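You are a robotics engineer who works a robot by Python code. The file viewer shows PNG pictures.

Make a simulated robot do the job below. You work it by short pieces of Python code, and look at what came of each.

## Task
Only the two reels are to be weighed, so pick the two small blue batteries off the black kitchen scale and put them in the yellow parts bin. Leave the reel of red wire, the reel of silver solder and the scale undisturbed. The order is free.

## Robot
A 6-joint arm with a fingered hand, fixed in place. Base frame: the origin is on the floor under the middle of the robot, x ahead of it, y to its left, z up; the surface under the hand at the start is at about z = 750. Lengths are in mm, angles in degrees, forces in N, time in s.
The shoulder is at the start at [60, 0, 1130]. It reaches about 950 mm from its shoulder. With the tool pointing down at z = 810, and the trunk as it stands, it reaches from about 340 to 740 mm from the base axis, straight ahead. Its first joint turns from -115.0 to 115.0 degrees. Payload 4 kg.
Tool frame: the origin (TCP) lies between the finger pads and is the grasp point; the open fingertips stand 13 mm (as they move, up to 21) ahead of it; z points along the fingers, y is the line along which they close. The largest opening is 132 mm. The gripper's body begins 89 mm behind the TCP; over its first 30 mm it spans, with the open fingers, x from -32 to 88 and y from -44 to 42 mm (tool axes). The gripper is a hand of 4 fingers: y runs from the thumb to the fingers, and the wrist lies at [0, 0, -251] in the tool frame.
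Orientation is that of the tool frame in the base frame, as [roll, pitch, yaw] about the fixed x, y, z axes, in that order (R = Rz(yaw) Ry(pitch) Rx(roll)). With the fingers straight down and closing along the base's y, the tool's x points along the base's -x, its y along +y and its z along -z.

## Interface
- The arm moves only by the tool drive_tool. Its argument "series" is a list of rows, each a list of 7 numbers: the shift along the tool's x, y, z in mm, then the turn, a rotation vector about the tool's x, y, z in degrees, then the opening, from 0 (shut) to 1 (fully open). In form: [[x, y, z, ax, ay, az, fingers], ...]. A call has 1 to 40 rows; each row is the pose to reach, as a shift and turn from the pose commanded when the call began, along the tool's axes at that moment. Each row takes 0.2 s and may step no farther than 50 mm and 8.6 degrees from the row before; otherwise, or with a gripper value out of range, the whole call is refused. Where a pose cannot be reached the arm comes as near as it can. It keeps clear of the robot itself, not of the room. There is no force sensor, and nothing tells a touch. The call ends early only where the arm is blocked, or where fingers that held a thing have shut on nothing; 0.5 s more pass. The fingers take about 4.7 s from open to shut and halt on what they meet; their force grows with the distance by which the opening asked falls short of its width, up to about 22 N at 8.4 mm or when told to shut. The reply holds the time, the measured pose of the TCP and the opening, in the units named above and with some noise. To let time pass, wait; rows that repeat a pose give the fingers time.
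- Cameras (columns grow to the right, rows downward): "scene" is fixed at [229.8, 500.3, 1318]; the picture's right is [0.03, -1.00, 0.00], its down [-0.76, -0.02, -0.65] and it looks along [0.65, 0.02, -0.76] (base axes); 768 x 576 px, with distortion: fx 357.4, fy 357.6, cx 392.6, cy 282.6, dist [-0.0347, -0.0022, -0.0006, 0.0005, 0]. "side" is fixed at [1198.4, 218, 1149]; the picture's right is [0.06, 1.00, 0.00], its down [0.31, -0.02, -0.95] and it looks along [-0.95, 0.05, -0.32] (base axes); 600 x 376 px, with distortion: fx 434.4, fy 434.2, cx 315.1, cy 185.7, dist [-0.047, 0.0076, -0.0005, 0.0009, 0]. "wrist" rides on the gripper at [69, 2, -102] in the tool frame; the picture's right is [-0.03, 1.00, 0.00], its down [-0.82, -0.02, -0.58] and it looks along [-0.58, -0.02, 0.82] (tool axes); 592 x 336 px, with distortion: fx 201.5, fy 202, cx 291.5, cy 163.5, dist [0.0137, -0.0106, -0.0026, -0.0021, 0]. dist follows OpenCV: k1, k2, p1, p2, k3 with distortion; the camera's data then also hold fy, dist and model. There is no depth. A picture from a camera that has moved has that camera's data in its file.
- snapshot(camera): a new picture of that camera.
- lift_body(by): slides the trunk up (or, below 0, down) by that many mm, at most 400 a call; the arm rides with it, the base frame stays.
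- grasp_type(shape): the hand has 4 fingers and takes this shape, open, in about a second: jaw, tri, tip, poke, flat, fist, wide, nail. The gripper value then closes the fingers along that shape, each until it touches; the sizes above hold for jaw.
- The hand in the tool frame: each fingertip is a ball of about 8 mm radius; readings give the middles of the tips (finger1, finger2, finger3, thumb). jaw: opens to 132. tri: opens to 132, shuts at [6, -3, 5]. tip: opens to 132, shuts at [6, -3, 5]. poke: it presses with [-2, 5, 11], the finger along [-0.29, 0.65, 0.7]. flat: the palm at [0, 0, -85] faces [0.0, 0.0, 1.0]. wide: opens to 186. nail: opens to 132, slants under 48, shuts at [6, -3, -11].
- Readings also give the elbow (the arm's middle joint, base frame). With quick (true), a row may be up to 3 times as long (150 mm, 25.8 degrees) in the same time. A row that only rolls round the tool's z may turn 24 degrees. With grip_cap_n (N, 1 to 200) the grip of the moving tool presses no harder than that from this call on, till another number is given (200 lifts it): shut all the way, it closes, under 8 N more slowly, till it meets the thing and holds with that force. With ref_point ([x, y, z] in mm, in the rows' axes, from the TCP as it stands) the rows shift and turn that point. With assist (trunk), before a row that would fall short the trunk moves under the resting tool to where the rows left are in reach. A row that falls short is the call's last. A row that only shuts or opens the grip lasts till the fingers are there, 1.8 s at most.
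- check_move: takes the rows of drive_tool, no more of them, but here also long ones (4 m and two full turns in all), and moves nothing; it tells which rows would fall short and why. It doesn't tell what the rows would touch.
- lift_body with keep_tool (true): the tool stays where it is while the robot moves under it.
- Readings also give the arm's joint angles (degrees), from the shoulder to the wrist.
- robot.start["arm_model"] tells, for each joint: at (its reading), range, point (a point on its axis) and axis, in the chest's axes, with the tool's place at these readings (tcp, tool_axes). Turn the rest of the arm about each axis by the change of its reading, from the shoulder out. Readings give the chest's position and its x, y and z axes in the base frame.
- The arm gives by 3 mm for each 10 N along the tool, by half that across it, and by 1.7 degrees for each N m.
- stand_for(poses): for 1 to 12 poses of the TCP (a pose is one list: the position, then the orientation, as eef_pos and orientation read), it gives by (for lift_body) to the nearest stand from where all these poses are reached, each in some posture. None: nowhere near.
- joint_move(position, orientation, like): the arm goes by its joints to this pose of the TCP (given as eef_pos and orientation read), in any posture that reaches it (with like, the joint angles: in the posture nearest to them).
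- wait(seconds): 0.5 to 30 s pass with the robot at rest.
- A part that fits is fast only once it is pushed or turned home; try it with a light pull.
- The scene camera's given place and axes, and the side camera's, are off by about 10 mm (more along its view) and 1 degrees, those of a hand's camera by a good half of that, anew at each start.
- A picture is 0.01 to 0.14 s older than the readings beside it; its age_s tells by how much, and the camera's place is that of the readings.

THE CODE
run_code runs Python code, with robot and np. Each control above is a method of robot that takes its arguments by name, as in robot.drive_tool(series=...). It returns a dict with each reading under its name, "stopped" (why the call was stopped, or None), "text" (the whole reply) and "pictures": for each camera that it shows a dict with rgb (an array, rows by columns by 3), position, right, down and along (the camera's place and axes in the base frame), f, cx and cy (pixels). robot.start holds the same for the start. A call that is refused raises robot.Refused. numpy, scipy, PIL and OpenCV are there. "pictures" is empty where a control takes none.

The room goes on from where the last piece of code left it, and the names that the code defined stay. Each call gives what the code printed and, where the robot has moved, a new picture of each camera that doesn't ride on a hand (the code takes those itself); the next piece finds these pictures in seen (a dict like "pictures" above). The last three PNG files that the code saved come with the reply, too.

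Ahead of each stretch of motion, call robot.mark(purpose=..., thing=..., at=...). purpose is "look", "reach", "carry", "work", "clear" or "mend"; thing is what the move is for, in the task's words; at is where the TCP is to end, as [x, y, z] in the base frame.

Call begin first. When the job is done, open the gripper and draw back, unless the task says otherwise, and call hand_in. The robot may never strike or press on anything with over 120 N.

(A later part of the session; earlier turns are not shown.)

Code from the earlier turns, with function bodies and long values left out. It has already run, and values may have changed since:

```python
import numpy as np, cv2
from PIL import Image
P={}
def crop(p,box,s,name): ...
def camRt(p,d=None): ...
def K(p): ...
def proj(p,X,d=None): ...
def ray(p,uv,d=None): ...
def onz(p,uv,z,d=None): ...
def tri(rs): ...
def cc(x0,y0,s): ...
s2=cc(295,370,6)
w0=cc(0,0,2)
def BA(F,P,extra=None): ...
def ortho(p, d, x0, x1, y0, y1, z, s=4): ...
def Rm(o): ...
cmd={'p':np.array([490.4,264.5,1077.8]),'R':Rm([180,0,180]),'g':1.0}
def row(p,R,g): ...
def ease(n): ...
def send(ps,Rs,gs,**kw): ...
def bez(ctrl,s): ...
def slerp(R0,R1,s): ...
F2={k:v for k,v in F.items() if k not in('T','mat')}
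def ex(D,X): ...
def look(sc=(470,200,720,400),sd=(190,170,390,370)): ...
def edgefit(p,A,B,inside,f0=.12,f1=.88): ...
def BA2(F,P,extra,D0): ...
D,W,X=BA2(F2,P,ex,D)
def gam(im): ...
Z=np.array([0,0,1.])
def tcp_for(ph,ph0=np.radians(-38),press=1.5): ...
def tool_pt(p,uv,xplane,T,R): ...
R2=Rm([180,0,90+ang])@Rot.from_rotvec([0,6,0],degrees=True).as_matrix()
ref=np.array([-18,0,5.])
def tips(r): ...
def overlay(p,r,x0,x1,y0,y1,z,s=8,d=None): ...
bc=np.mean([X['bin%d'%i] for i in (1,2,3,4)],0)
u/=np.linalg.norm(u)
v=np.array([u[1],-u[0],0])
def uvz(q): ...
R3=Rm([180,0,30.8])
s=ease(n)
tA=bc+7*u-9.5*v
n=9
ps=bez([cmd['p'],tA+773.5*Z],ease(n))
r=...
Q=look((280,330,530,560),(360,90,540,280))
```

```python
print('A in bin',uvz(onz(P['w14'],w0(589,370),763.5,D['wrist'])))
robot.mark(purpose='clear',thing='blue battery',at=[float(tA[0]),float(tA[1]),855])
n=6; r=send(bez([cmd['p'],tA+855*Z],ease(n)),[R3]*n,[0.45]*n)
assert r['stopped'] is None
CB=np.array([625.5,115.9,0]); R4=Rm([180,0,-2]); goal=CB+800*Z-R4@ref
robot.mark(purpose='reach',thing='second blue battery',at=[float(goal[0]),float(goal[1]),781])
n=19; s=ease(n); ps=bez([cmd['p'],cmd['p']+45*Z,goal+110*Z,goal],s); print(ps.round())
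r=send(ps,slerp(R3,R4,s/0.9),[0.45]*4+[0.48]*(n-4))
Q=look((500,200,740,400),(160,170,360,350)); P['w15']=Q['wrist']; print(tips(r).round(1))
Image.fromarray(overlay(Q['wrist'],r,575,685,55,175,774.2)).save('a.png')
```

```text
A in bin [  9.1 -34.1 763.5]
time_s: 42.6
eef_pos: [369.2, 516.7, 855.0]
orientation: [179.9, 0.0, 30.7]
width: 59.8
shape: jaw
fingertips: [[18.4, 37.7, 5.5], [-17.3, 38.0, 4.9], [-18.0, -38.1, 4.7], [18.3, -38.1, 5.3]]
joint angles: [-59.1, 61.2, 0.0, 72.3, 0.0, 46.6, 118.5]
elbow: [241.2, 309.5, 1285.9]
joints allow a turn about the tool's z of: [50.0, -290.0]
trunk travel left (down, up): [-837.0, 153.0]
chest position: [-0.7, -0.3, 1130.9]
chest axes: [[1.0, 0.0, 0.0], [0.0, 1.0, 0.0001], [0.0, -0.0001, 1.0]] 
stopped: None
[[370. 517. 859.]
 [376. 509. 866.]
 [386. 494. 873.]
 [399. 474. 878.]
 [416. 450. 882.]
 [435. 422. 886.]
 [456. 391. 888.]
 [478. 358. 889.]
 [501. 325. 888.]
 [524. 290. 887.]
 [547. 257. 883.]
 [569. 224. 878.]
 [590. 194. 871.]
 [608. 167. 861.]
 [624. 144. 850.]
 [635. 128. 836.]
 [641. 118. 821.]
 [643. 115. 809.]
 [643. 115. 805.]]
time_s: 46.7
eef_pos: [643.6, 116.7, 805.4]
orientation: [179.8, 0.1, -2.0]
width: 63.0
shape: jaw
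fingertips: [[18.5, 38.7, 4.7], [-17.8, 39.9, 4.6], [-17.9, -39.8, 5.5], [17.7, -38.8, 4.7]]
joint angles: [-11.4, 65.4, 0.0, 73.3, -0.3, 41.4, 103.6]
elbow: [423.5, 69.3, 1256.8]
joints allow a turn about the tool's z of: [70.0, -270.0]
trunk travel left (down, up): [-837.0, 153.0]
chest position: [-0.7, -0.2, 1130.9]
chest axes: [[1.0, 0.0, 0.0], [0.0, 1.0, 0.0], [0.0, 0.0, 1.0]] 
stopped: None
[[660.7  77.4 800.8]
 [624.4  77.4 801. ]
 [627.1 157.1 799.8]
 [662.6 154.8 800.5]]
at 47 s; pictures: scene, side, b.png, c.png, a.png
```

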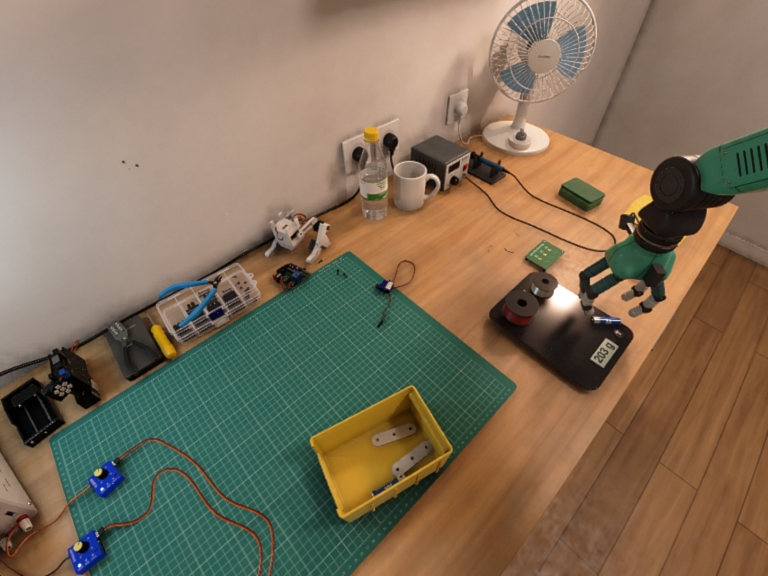

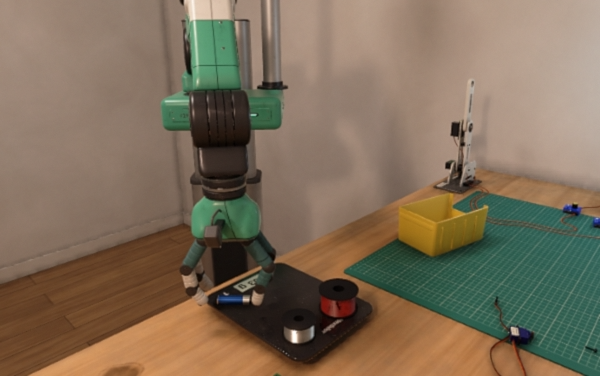

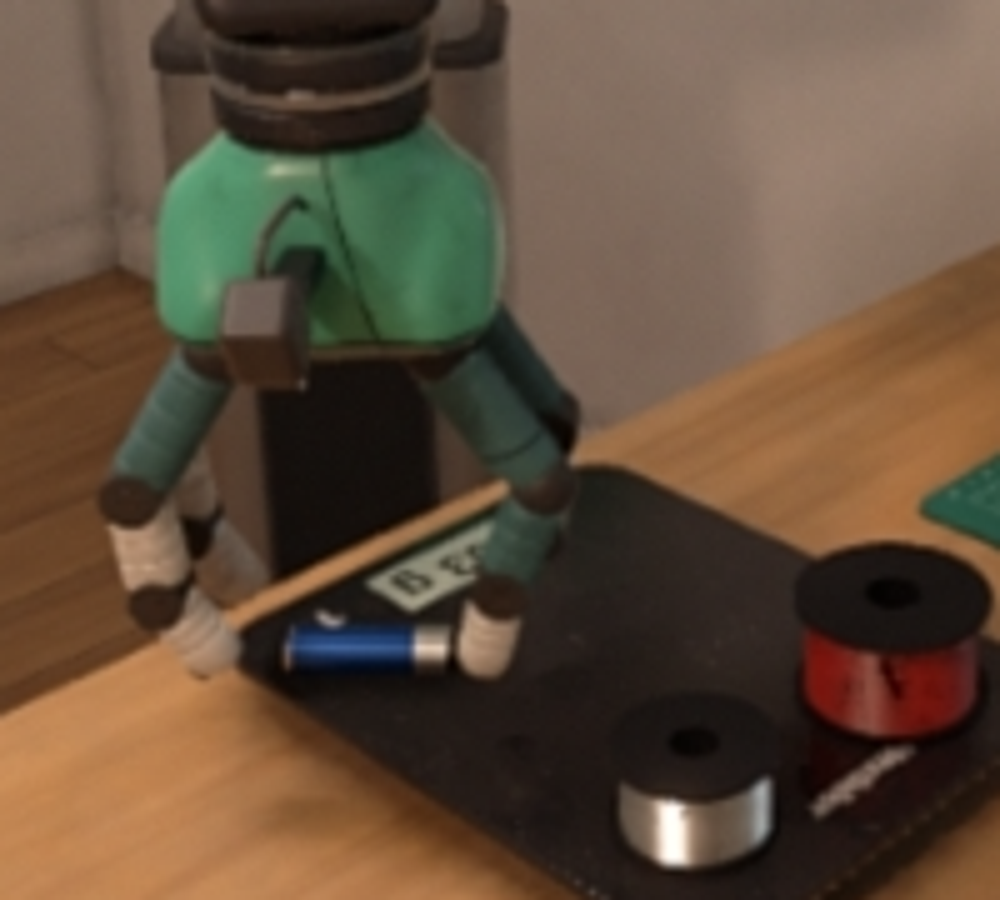

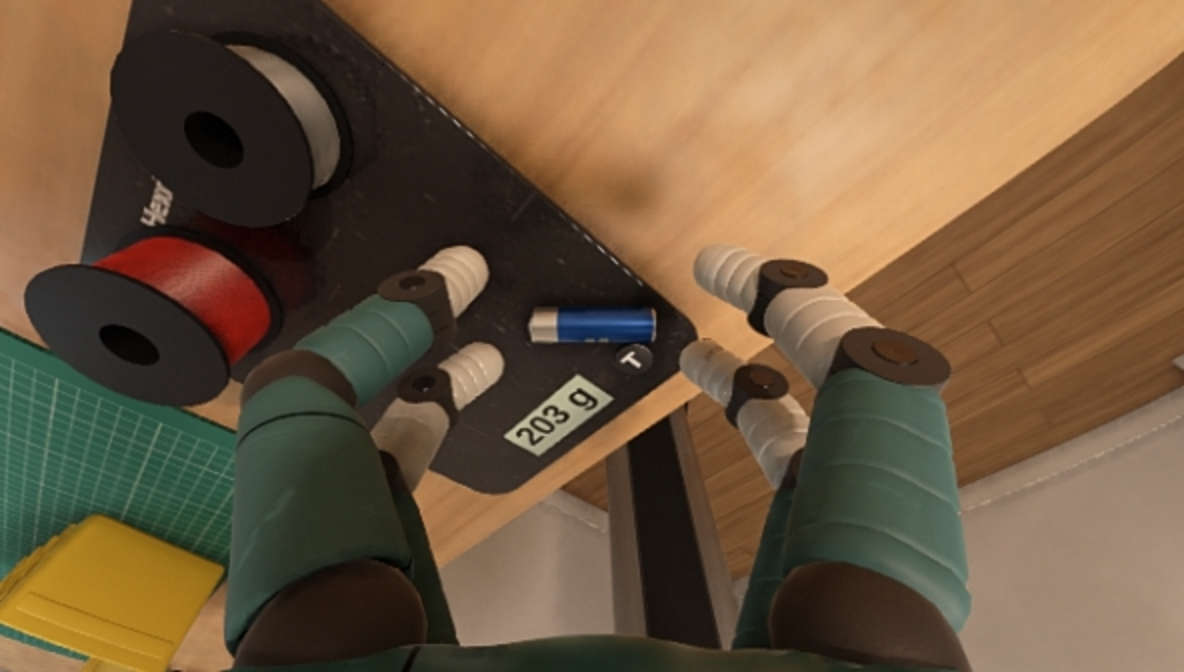

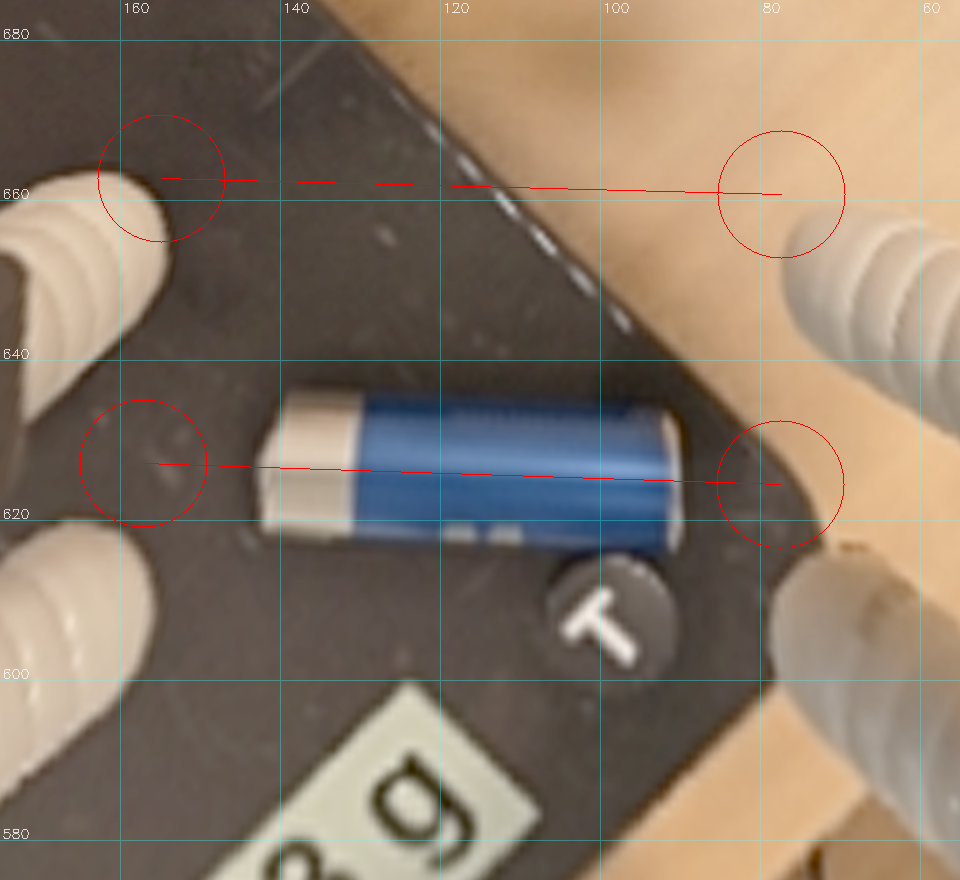

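```python
goal=cmd['p']+np.array([0,-0.5,0]); goal[2]=779.7
robot.mark(purpose='reach',thing='second blue battery',at=[float(x) for x in goal])
ps=list(bez([cmd['p'],goal],ease(6))); ps+=[ps[-1]]
r=send(ps,[R4]*7,[0.48]*6+[0.30],grip_cap_n=5)
Q=look((500,200,740,400),(160,170,360,350)); P['w16']=Q['wrist']; print(tips(r).round(1))
crop(Q['wrist'],(225,110,375,220),8,'a.png')
```

```text
time_s: 49.2
eef_pos: [643.4, 116.4, 781.9]
orientation: [179.8, 0.1, -2.0]
width: 42.5
shape: jaw
fingertips: [[17.9, 23.5, 3.6], [-18.3, 31.1, 3.9], [-18.0, -31.1, 4.9], [17.7, -26.2, 3.7]]
joint angles: [-11.2, 68.2, 0.0, 72.1, -0.2, 39.8, 103.4]
elbow: [428.2, 72.7, 1239.5]
joints allow a turn about the tool's z of: [70.0, -270.0]
trunk travel left (down, up): [-837.0, 153.0]
chest position: [-0.9, -0.2, 1130.9]
chest axes: [[1.0, 0.0, 0.0002], [0.0, 1.0, 0.0], [-0.0002, 0.0, 1.0]] 
stopped: None
[[660.5  92.3 778.4]
 [624.   85.9 778.1]
 [626.5 148.1 776.9]
 [662.  142.  778.1]]
at 49 s; pictures: scene, side, b.png, c.png, a.png
```

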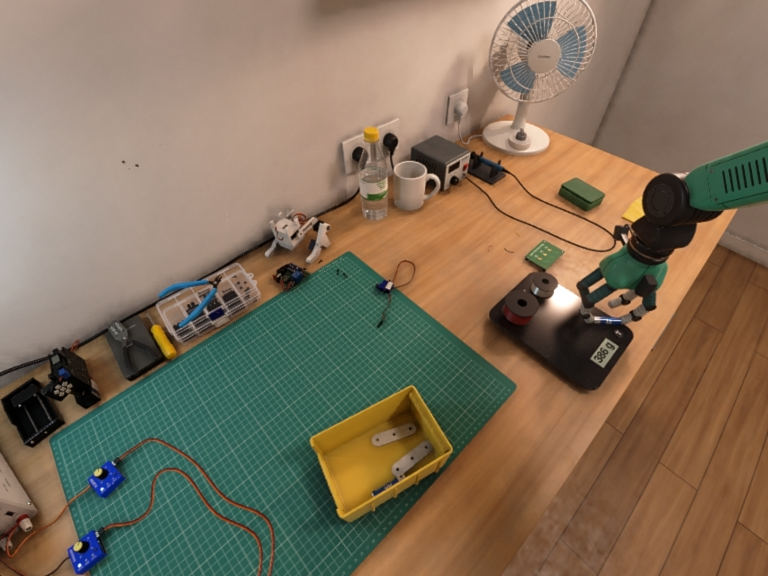

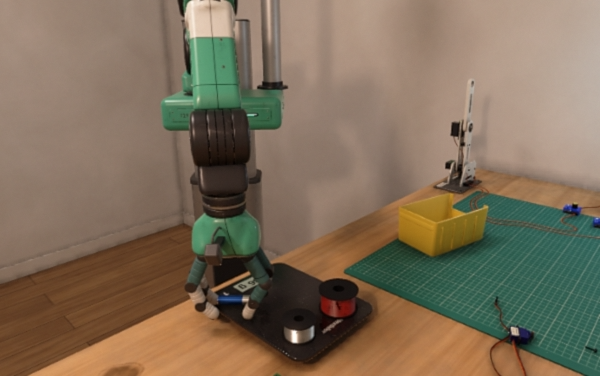

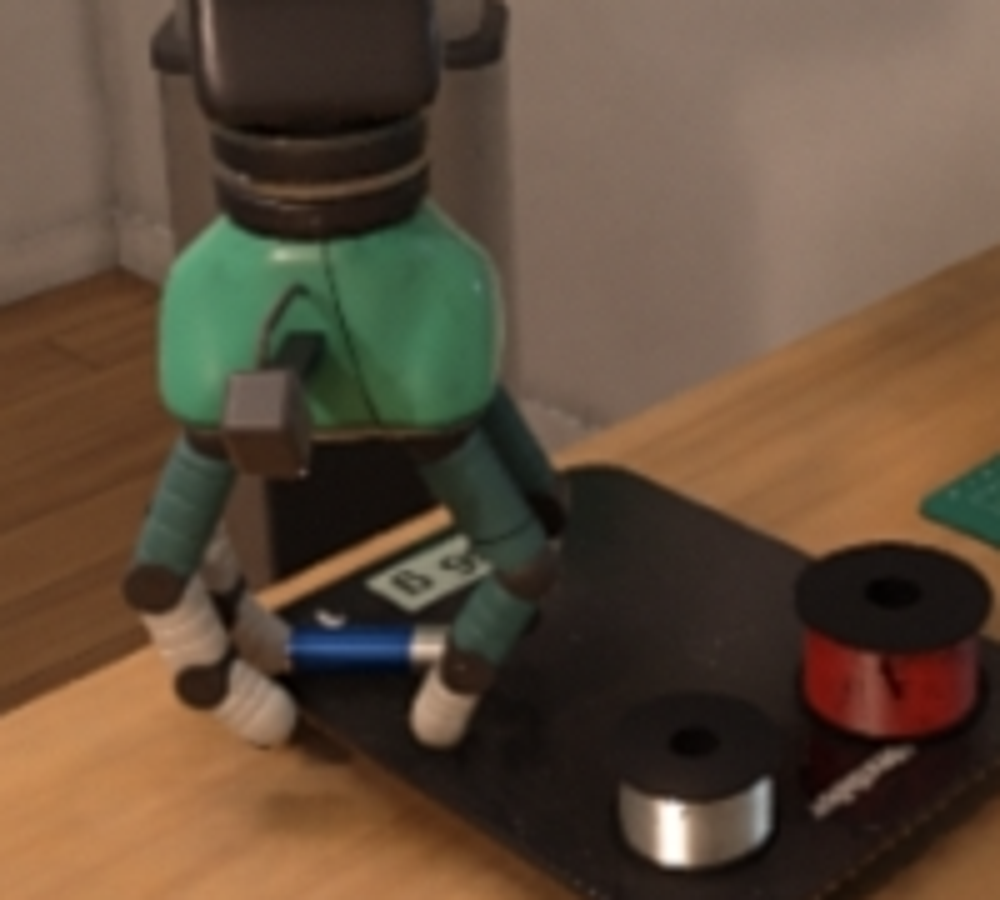

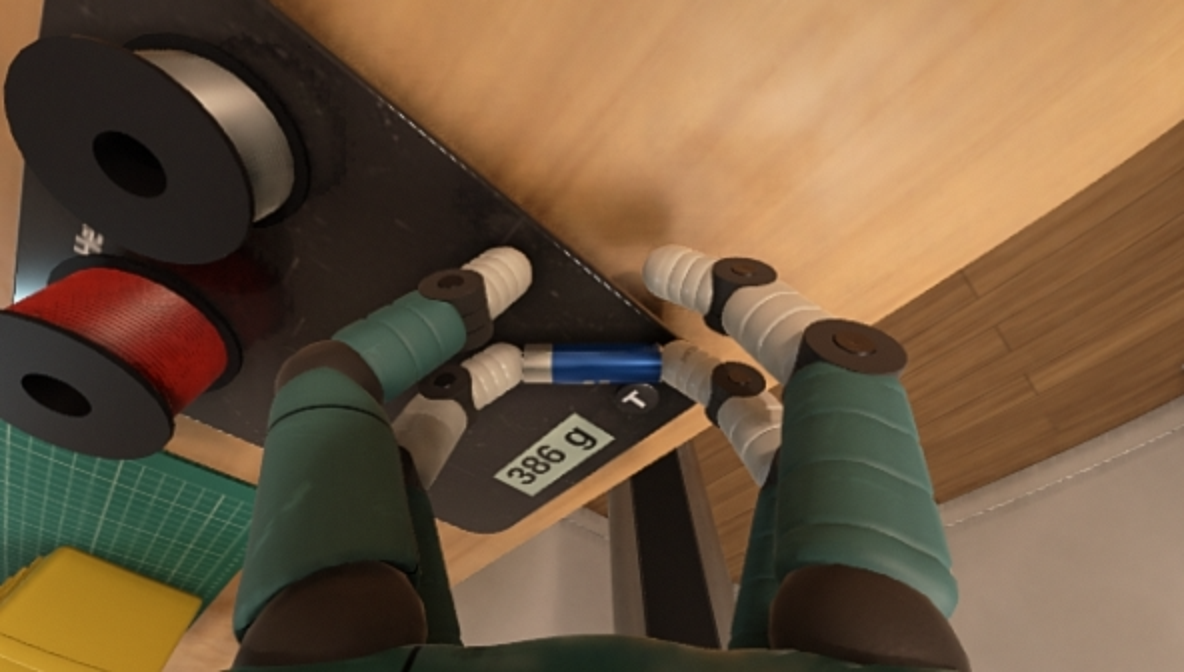

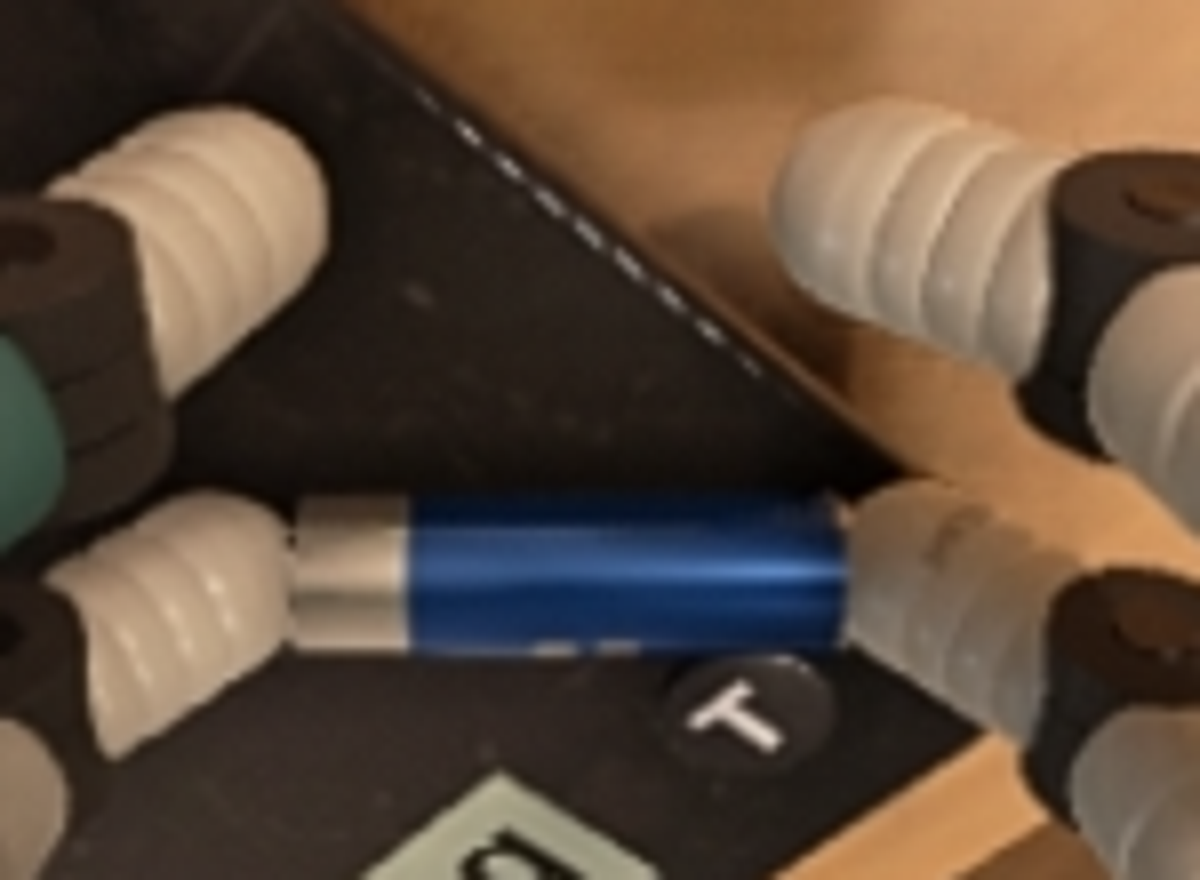

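```python
tB=bc+7*u+12*v; tB[2]=0
robot.mark(purpose='carry',thing='second blue battery',at=[float(tB[0]),float(tB[1]),773])
n=5; r=send(bez([cmd['p'],cmd['p']+22*Z],ease(n)),[R4]*n,[0.30]*n)
Q=look((500,200,740,400),(160,170,360,350)); print(tips(r).round(1))
crop(Q['wrist'],(225,110,375,220),8,'a.png')
```

```text
time_s: 50.5
eef_pos: [644.8, 114.7, 802.1]
orientation: [179.8, 0.1, -2.0]
width: 42.2
shape: jaw
fingertips: [[17.7, 23.7, 3.1], [-18.1, 31.2, 5.2], [-17.8, -30.9, 5.4], [17.7, -26.2, 3.7]]
joint angles: [-11.2, 65.9, 0.0, 72.9, -0.3, 41.3, 103.4]
elbow: [425.8, 69.1, 1256.4]
joints allow a turn about the tool's z of: [70.0, -270.0]
trunk travel left (down, up): [-837.0, 153.0]
chest position: [-0.8, -0.2, 1130.9]
chest axes: [[1.0, 0.0, 0.0001], [0.0, 1.0, 0.0], [-0.0001, 0.0, 1.0]] 
stopped: None
[[661.7  90.4 799.1]
 [625.6  84.1 797. ]
 [628.1 146.2 796.6]
 [663.4 140.3 798.3]]
at 50 s; pictures: scene, side, b.png, c.png, a.png
```

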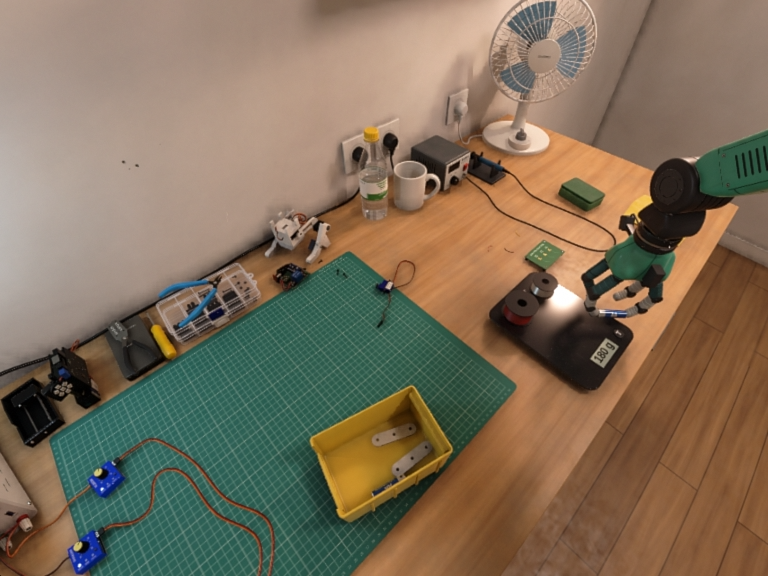

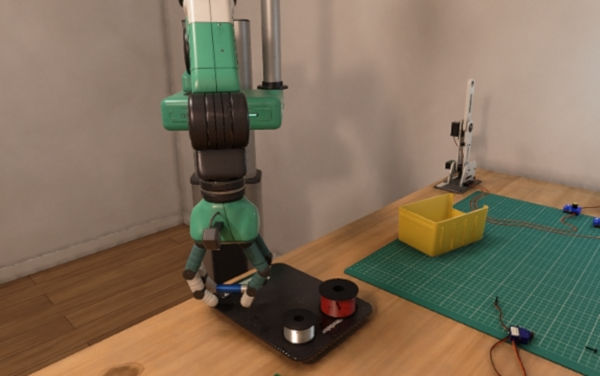

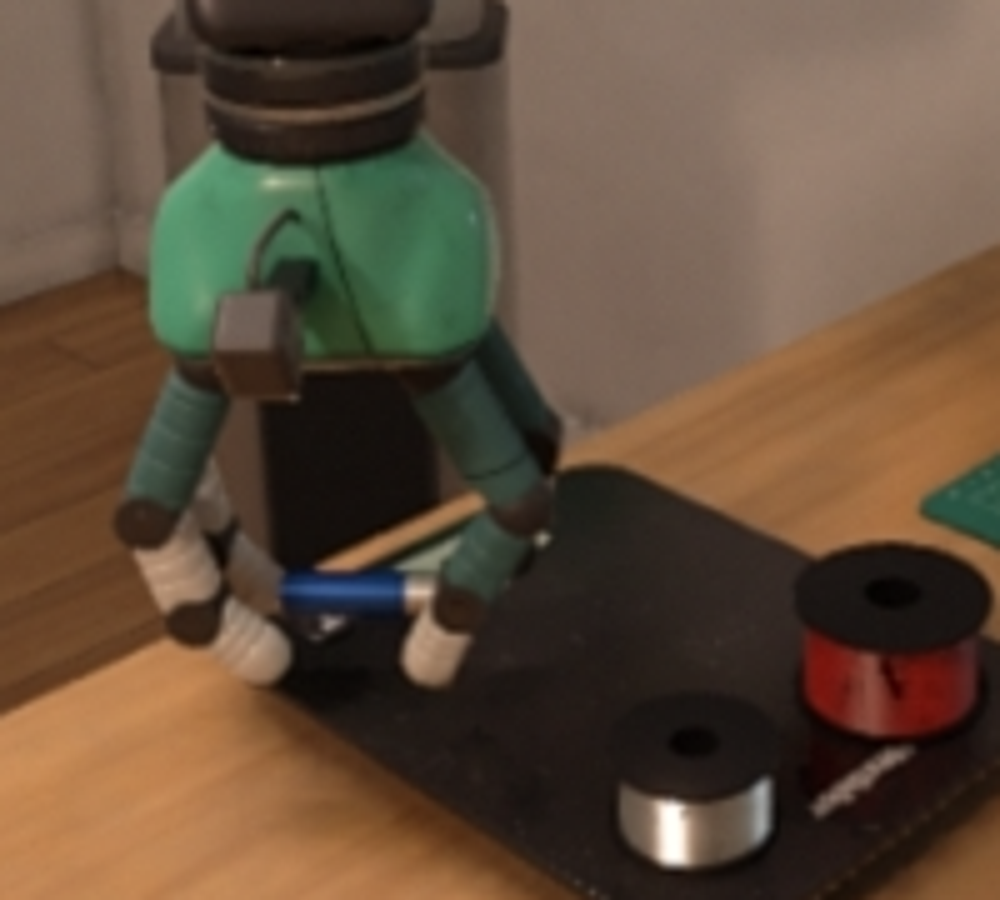

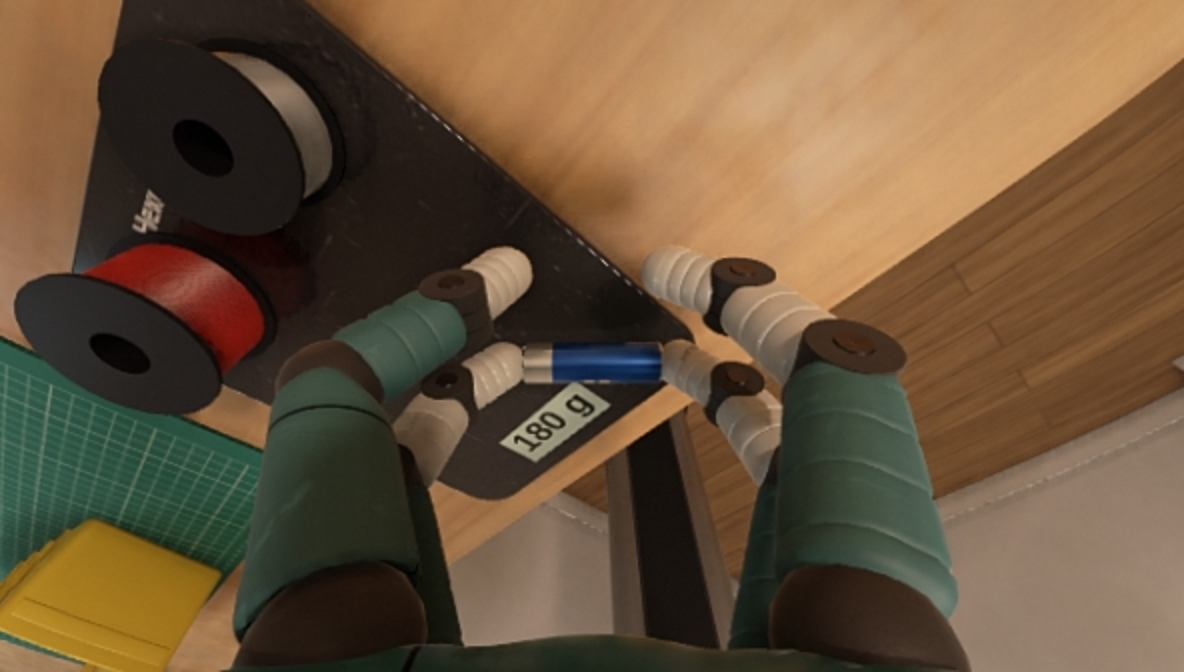

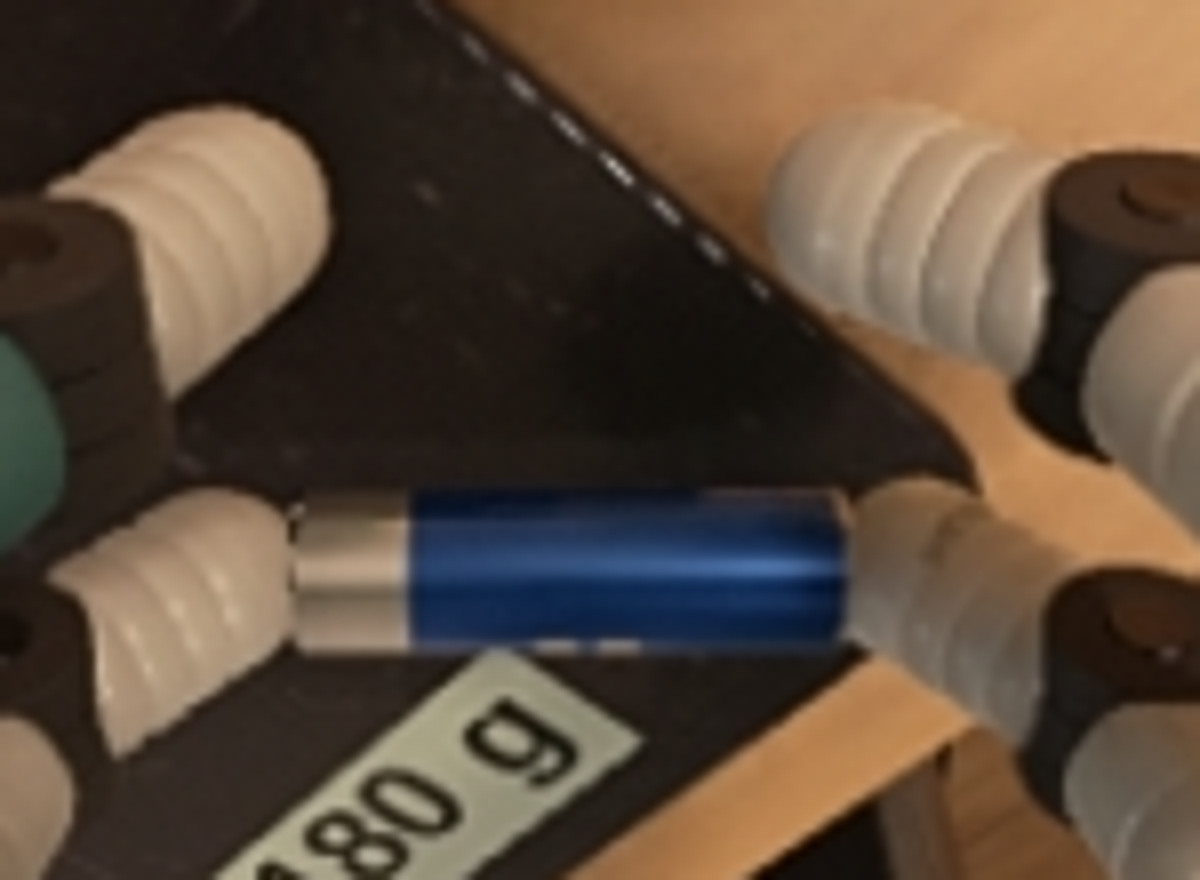

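```python
tB=bc+7*u+11.5*v; tB[2]=0
robot.mark(purpose='carry',thing='second blue battery',at=[float(tB[0]),float(tB[1]),772.5])
arc=bez([cmd['p'],cmd['p']+100*Z,tB+925*Z,tB+845*Z],np.linspace(0,1,300))
path=np.vstack([arc,bez([tB+845*Z,tB+772.5*Z],np.linspace(0,1,40))[1:]])
L=np.r_[0,np.cumsum(np.linalg.norm(np.diff(path,axis=0),axis=1))]; La=L[299]
from scipy.interpolate import CubicHermiteSpline
d=CubicHermiteSpline([0,22,31],[0,La,L[-1]],[0,10,0])(np.arange(1,32))
ps=np.stack([np.interp(d,L,path[:,i]) for i in range(3)],1); print(ps.round())
r=send(ps,slerp(R4,R3,(d/La-0.03)/0.85),[0.30]*len(ps))
print([uvz(t) for t in tips(r)])
if r['stopped'] is None:
    robot.mark(purpose='clear',thing='second blue battery',at=[float(tB[0]),float(tB[1]),772.5])
    r=send([cmd['p']],[R3],[0.45])
Q=look((280,330,530,560),(360,90,540,280))
```

```text
[[643. 115. 804.]
 [643. 116. 812.]
 [639. 122. 823.]
 [633. 132. 835.]
 [624. 147. 846.]
 [612. 166. 856.]
 [599. 187. 865.]
 [584. 211. 872.]
 [568. 237. 879.]
 [551. 264. 884.]
 [533. 293. 888.]
 [516. 321. 891.]
 [498. 350. 893.]
 [480. 379. 893.]
 [463. 406. 892.]
 [447. 433. 891.]
 [432. 457. 887.]
 [418. 479. 882.]
 [406. 499. 876.]
 [396. 515. 867.]
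 [390. 525. 857.]
 [388. 528. 845.]
 [388. 528. 835.]
 [388. 528. 824.]
 [388. 528. 813.]
 [388. 528. 802.]
 [388. 528. 793.]
 [388. 528. 785.]
 [388. 528. 778.]
 [388. 528. 774.]
 [388. 528. 772.]]
time_s: 56.8
eef_pos: [387.1, 527.6, 774.7]
orientation: [179.8, 0.0, 30.7]
width: 42.2
shape: jaw
fingertips: [[17.7, 23.7, 3.1], [-18.1, 31.2, 5.2], [-17.8, -30.9, 5.4], [17.7, -26.2, 3.7]]
joint angles: [-58.3, 72.7, 0.0, 62.1, -0.3, 45.3, 117.8]
elbow: [262.2, 328.1, 1210.6]
joints allow a turn about the tool's z of: [50.0, -290.0]
trunk travel left (down, up): [-837.0, 153.0]
chest position: [-0.8, -0.4, 1131.0]
chest axes: [[1.0, 0.0, 0.0001], [0.0, 1.0, 0.0002], [-0.0001, -0.0002, 1.0]] 
stopped: None
[array([-17.2,  28.3, 771.7]), array([-24.6,  -7.5, 769.6]), array([ 37.5,  -7.1, 769.2]), array([ 32.7,  28.4, 770.9])]
time_s: 58.2
eef_pos: [387.0, 528.1, 774.9]
orientation: [179.7, -0.1, 30.7]
width: 61.0
shape: jaw
fingertips: [[18.0, 38.4, 4.4], [-18.0, 40.6, 5.0], [-17.4, -38.3, 5.5], [18.5, -38.0, 5.5]]
joint angles: [-58.4, 72.7, 0.0, 61.9, -0.4, 45.5, 118.0]
elbow: [261.8, 326.2, 1210.5]
joints allow a turn about the tool's z of: [50.0, -290.0]
trunk travel left (down, up): [-837.0, 153.0]
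chest position: [-0.9, -0.4, 1131.0]
chest axes: [[1.0, 0.0, 0.0002], [0.0, 1.0, 0.0002], [-0.0002, -0.0002, 1.0]] 
stopped: None
at 58 s; pictures: scene, side, a.png, b.png, c.png
```

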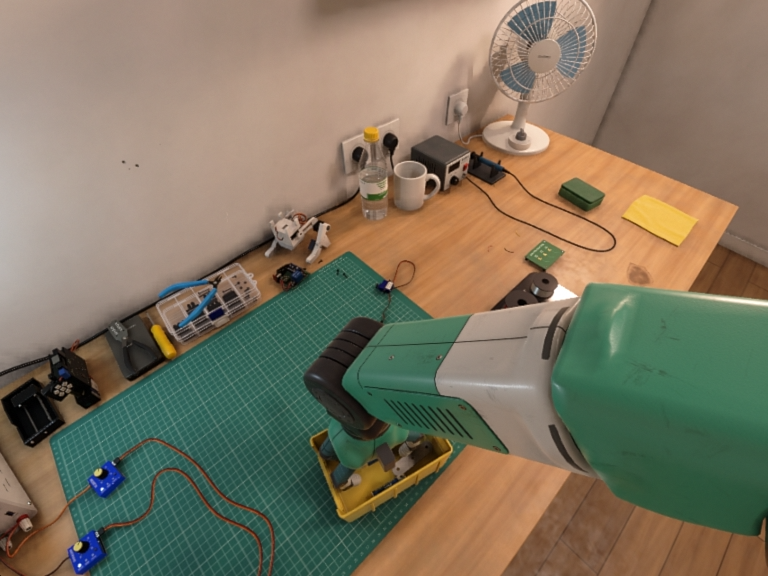

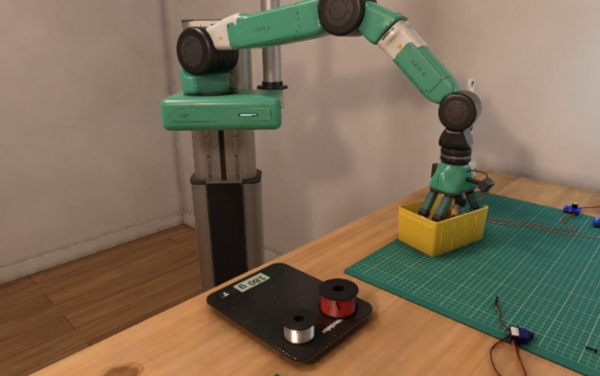

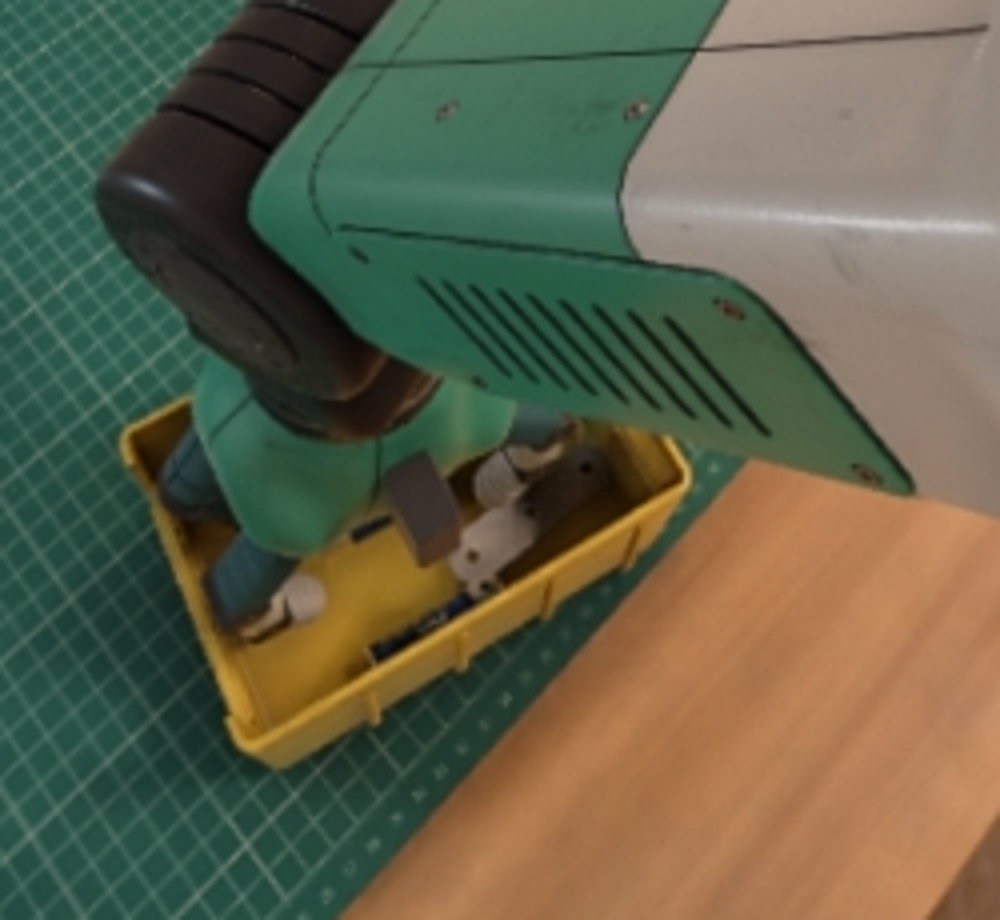

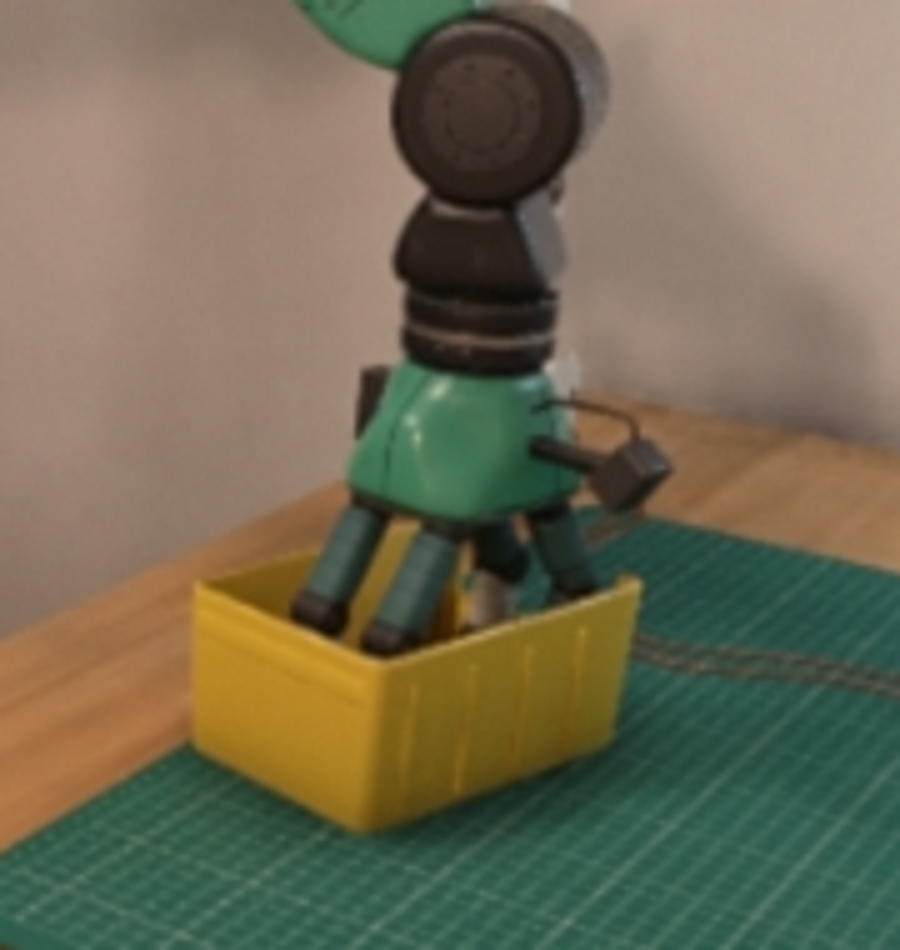

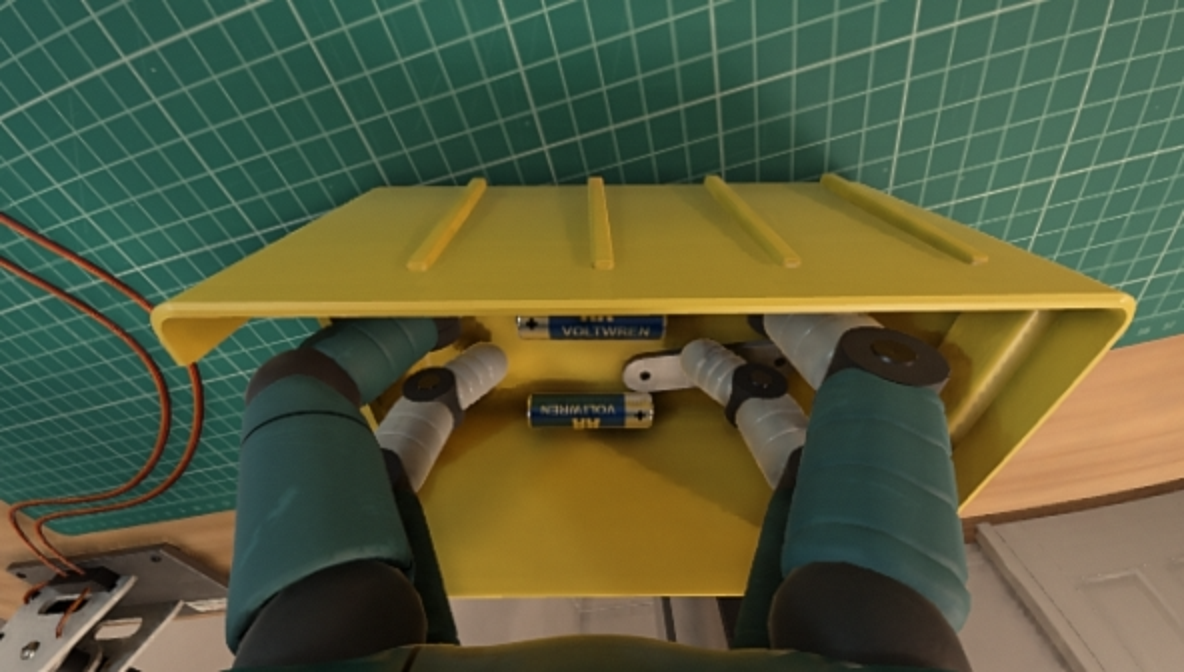

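```python
end=np.array([455,420,975.])
robot.mark(purpose='clear',thing='yellow parts bin',at=[float(x) for x in end])
path=np.vstack([bez([cmd['p'],tB+850*Z],np.linspace(0,1,40)),bez([tB+850*Z,tB+940*Z,end],np.linspace(0,1,200))[1:]])
L=np.r_[0,np.cumsum(np.linalg.norm(np.diff(path,axis=0),axis=1))]; d=ease(19)*L[-1]
ps=np.stack([np.interp(d,L,path[:,i]) for i in range(3)],1)
k=int(np.argmax(ps[:,2]>885)); gs=[0.45]*k+list(np.linspace(0.45,1,len(ps)-k+1)[1:])
r=send(ps,[R3]*len(ps),gs)
Q={c:robot.snapshot(camera=c)['pictures'][c] for c in ['scene','side','wrist']}
def pair(c,box,s,name):
    ims=[Image.fromarray(p['rgb']).crop(box) for p in (P[c],Q[c])]
    Image.fromarray(np.hstack([np.array(i.resize((i.width*s,i.height*s),Image.BICUBIC)) for i in ims])).save(name)
pair('side',(195,250,385,370),4,'a.png'); pair('scene',(295,370,465,535),4,'b.png'); crop(Q['wrist'],(0,0,592,336),2,'c.png')
```

```text
time_s: 62.7
eef_pos: [455.2, 419.1, 975.7]
orientation: [179.8, 0.0, 30.7]
width: 130.5
shape: jaw
fingertips: [[18.4, 73.0, 5.1], [-18.2, 72.7, 5.4], [-18.8, -72.5, 4.5], [18.3, -74.1, 5.6]]
joint angles: [-46.7, 46.7, 0.0, 78.5, -0.2, 54.8, 106.2]
elbow: [270.8, 225.4, 1372.0]
joints allow a turn about the tool's z of: [60.0, -270.0]
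trunk travel left (down, up): [-837.0, 153.0]
chest position: [-0.7, -0.2, 1130.9]
chest axes: [[1.0, 0.0, 0.0], [0.0, 1.0, 0.0], [0.0, 0.0, 1.0]] 
stopped: None
at 63 s; pictures: scene, side, a.png, b.png, c.png
```

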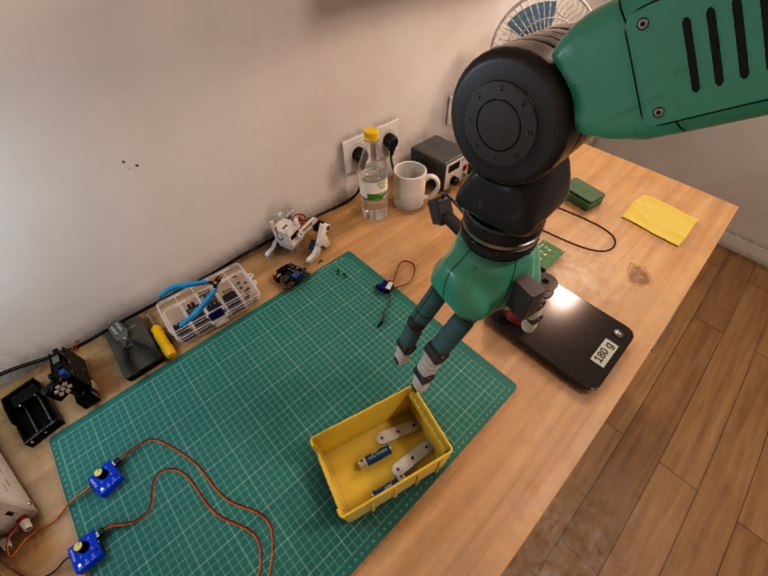

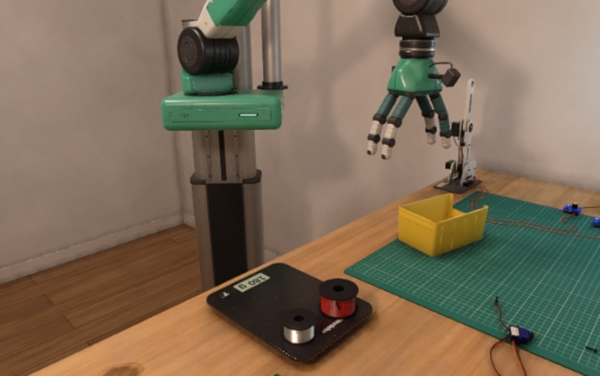

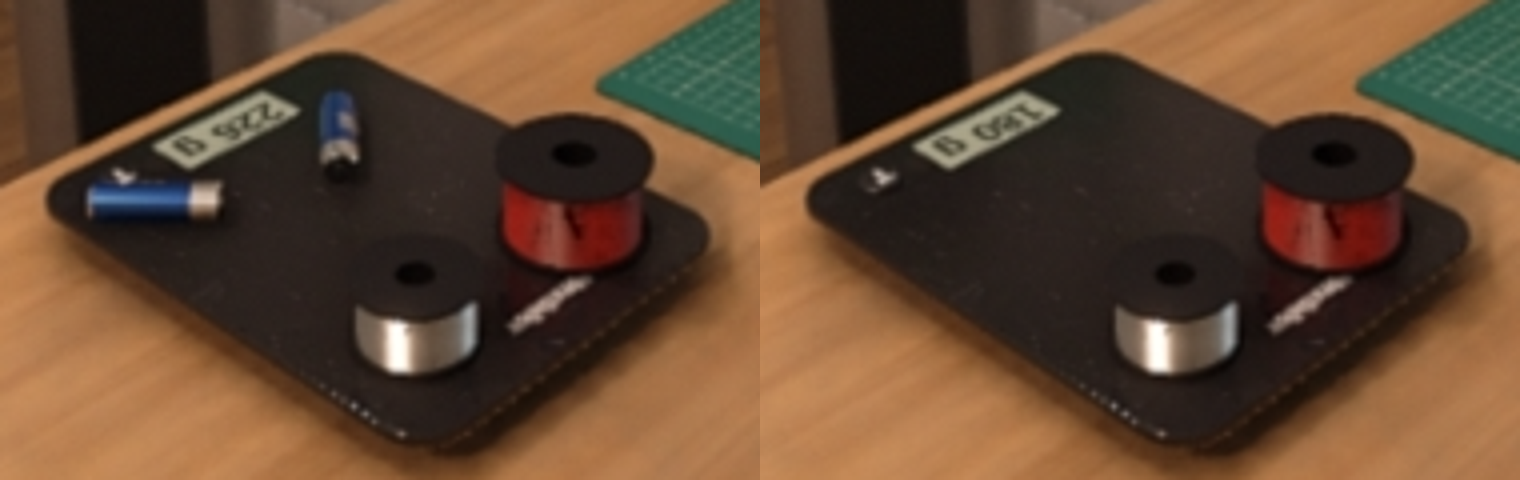

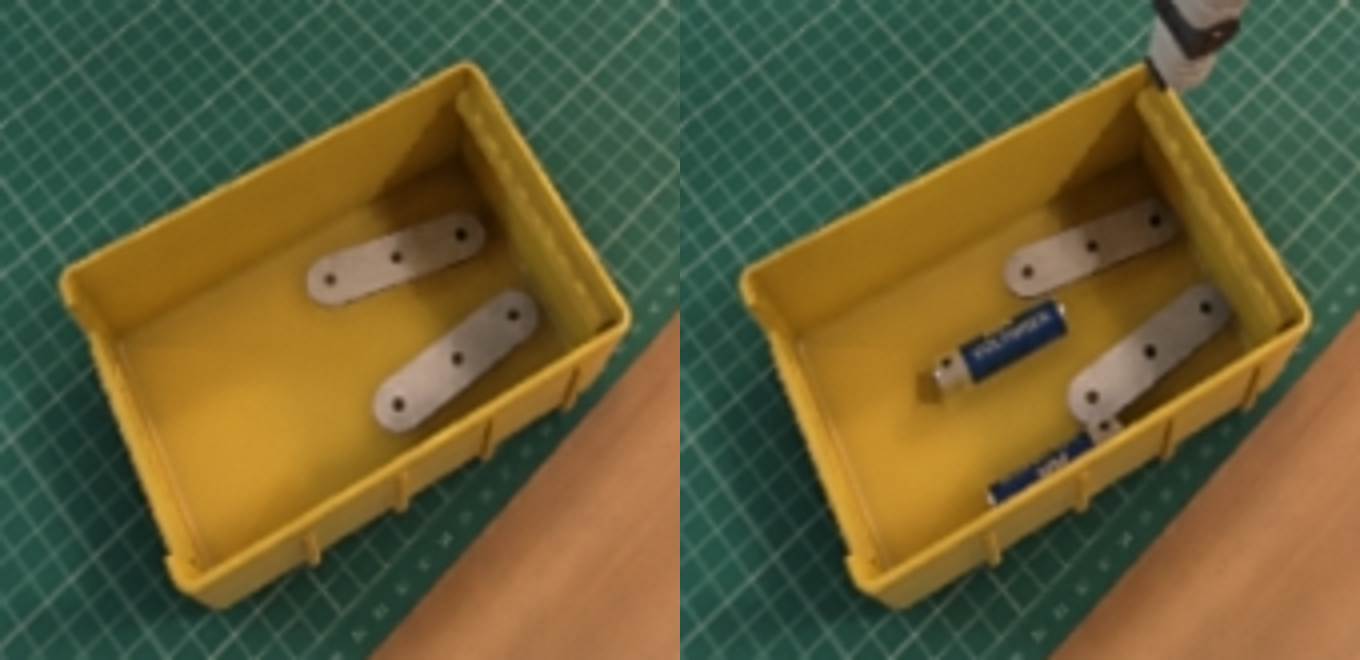

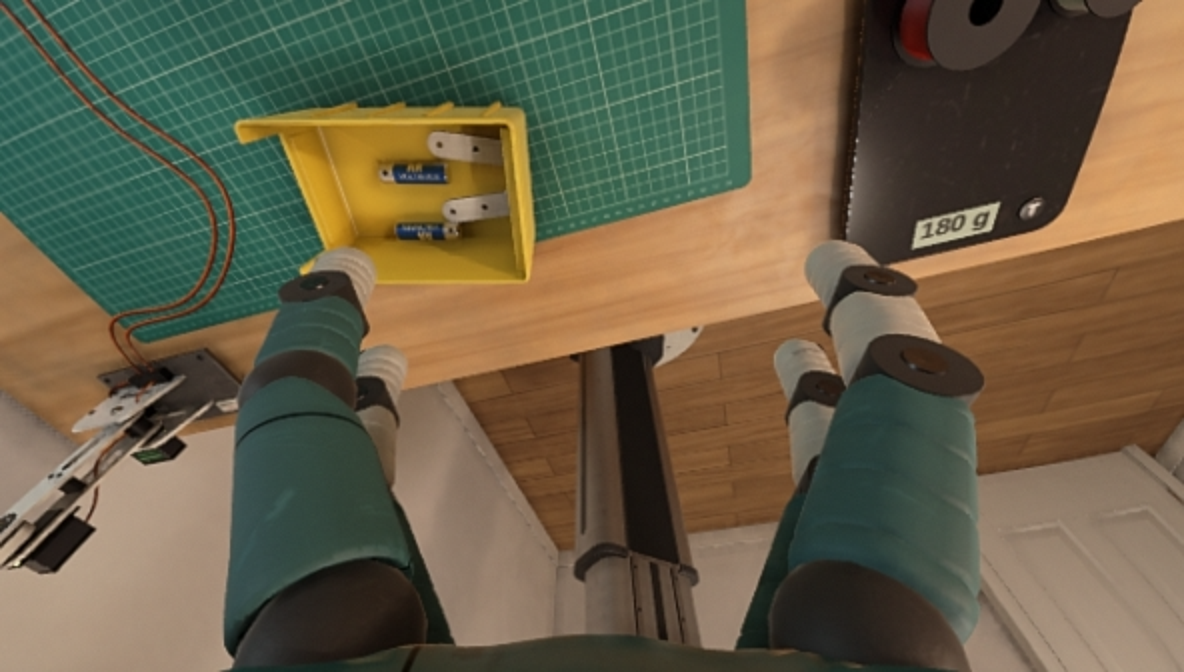

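Request:
hand_in()

```text
Handed in.
```

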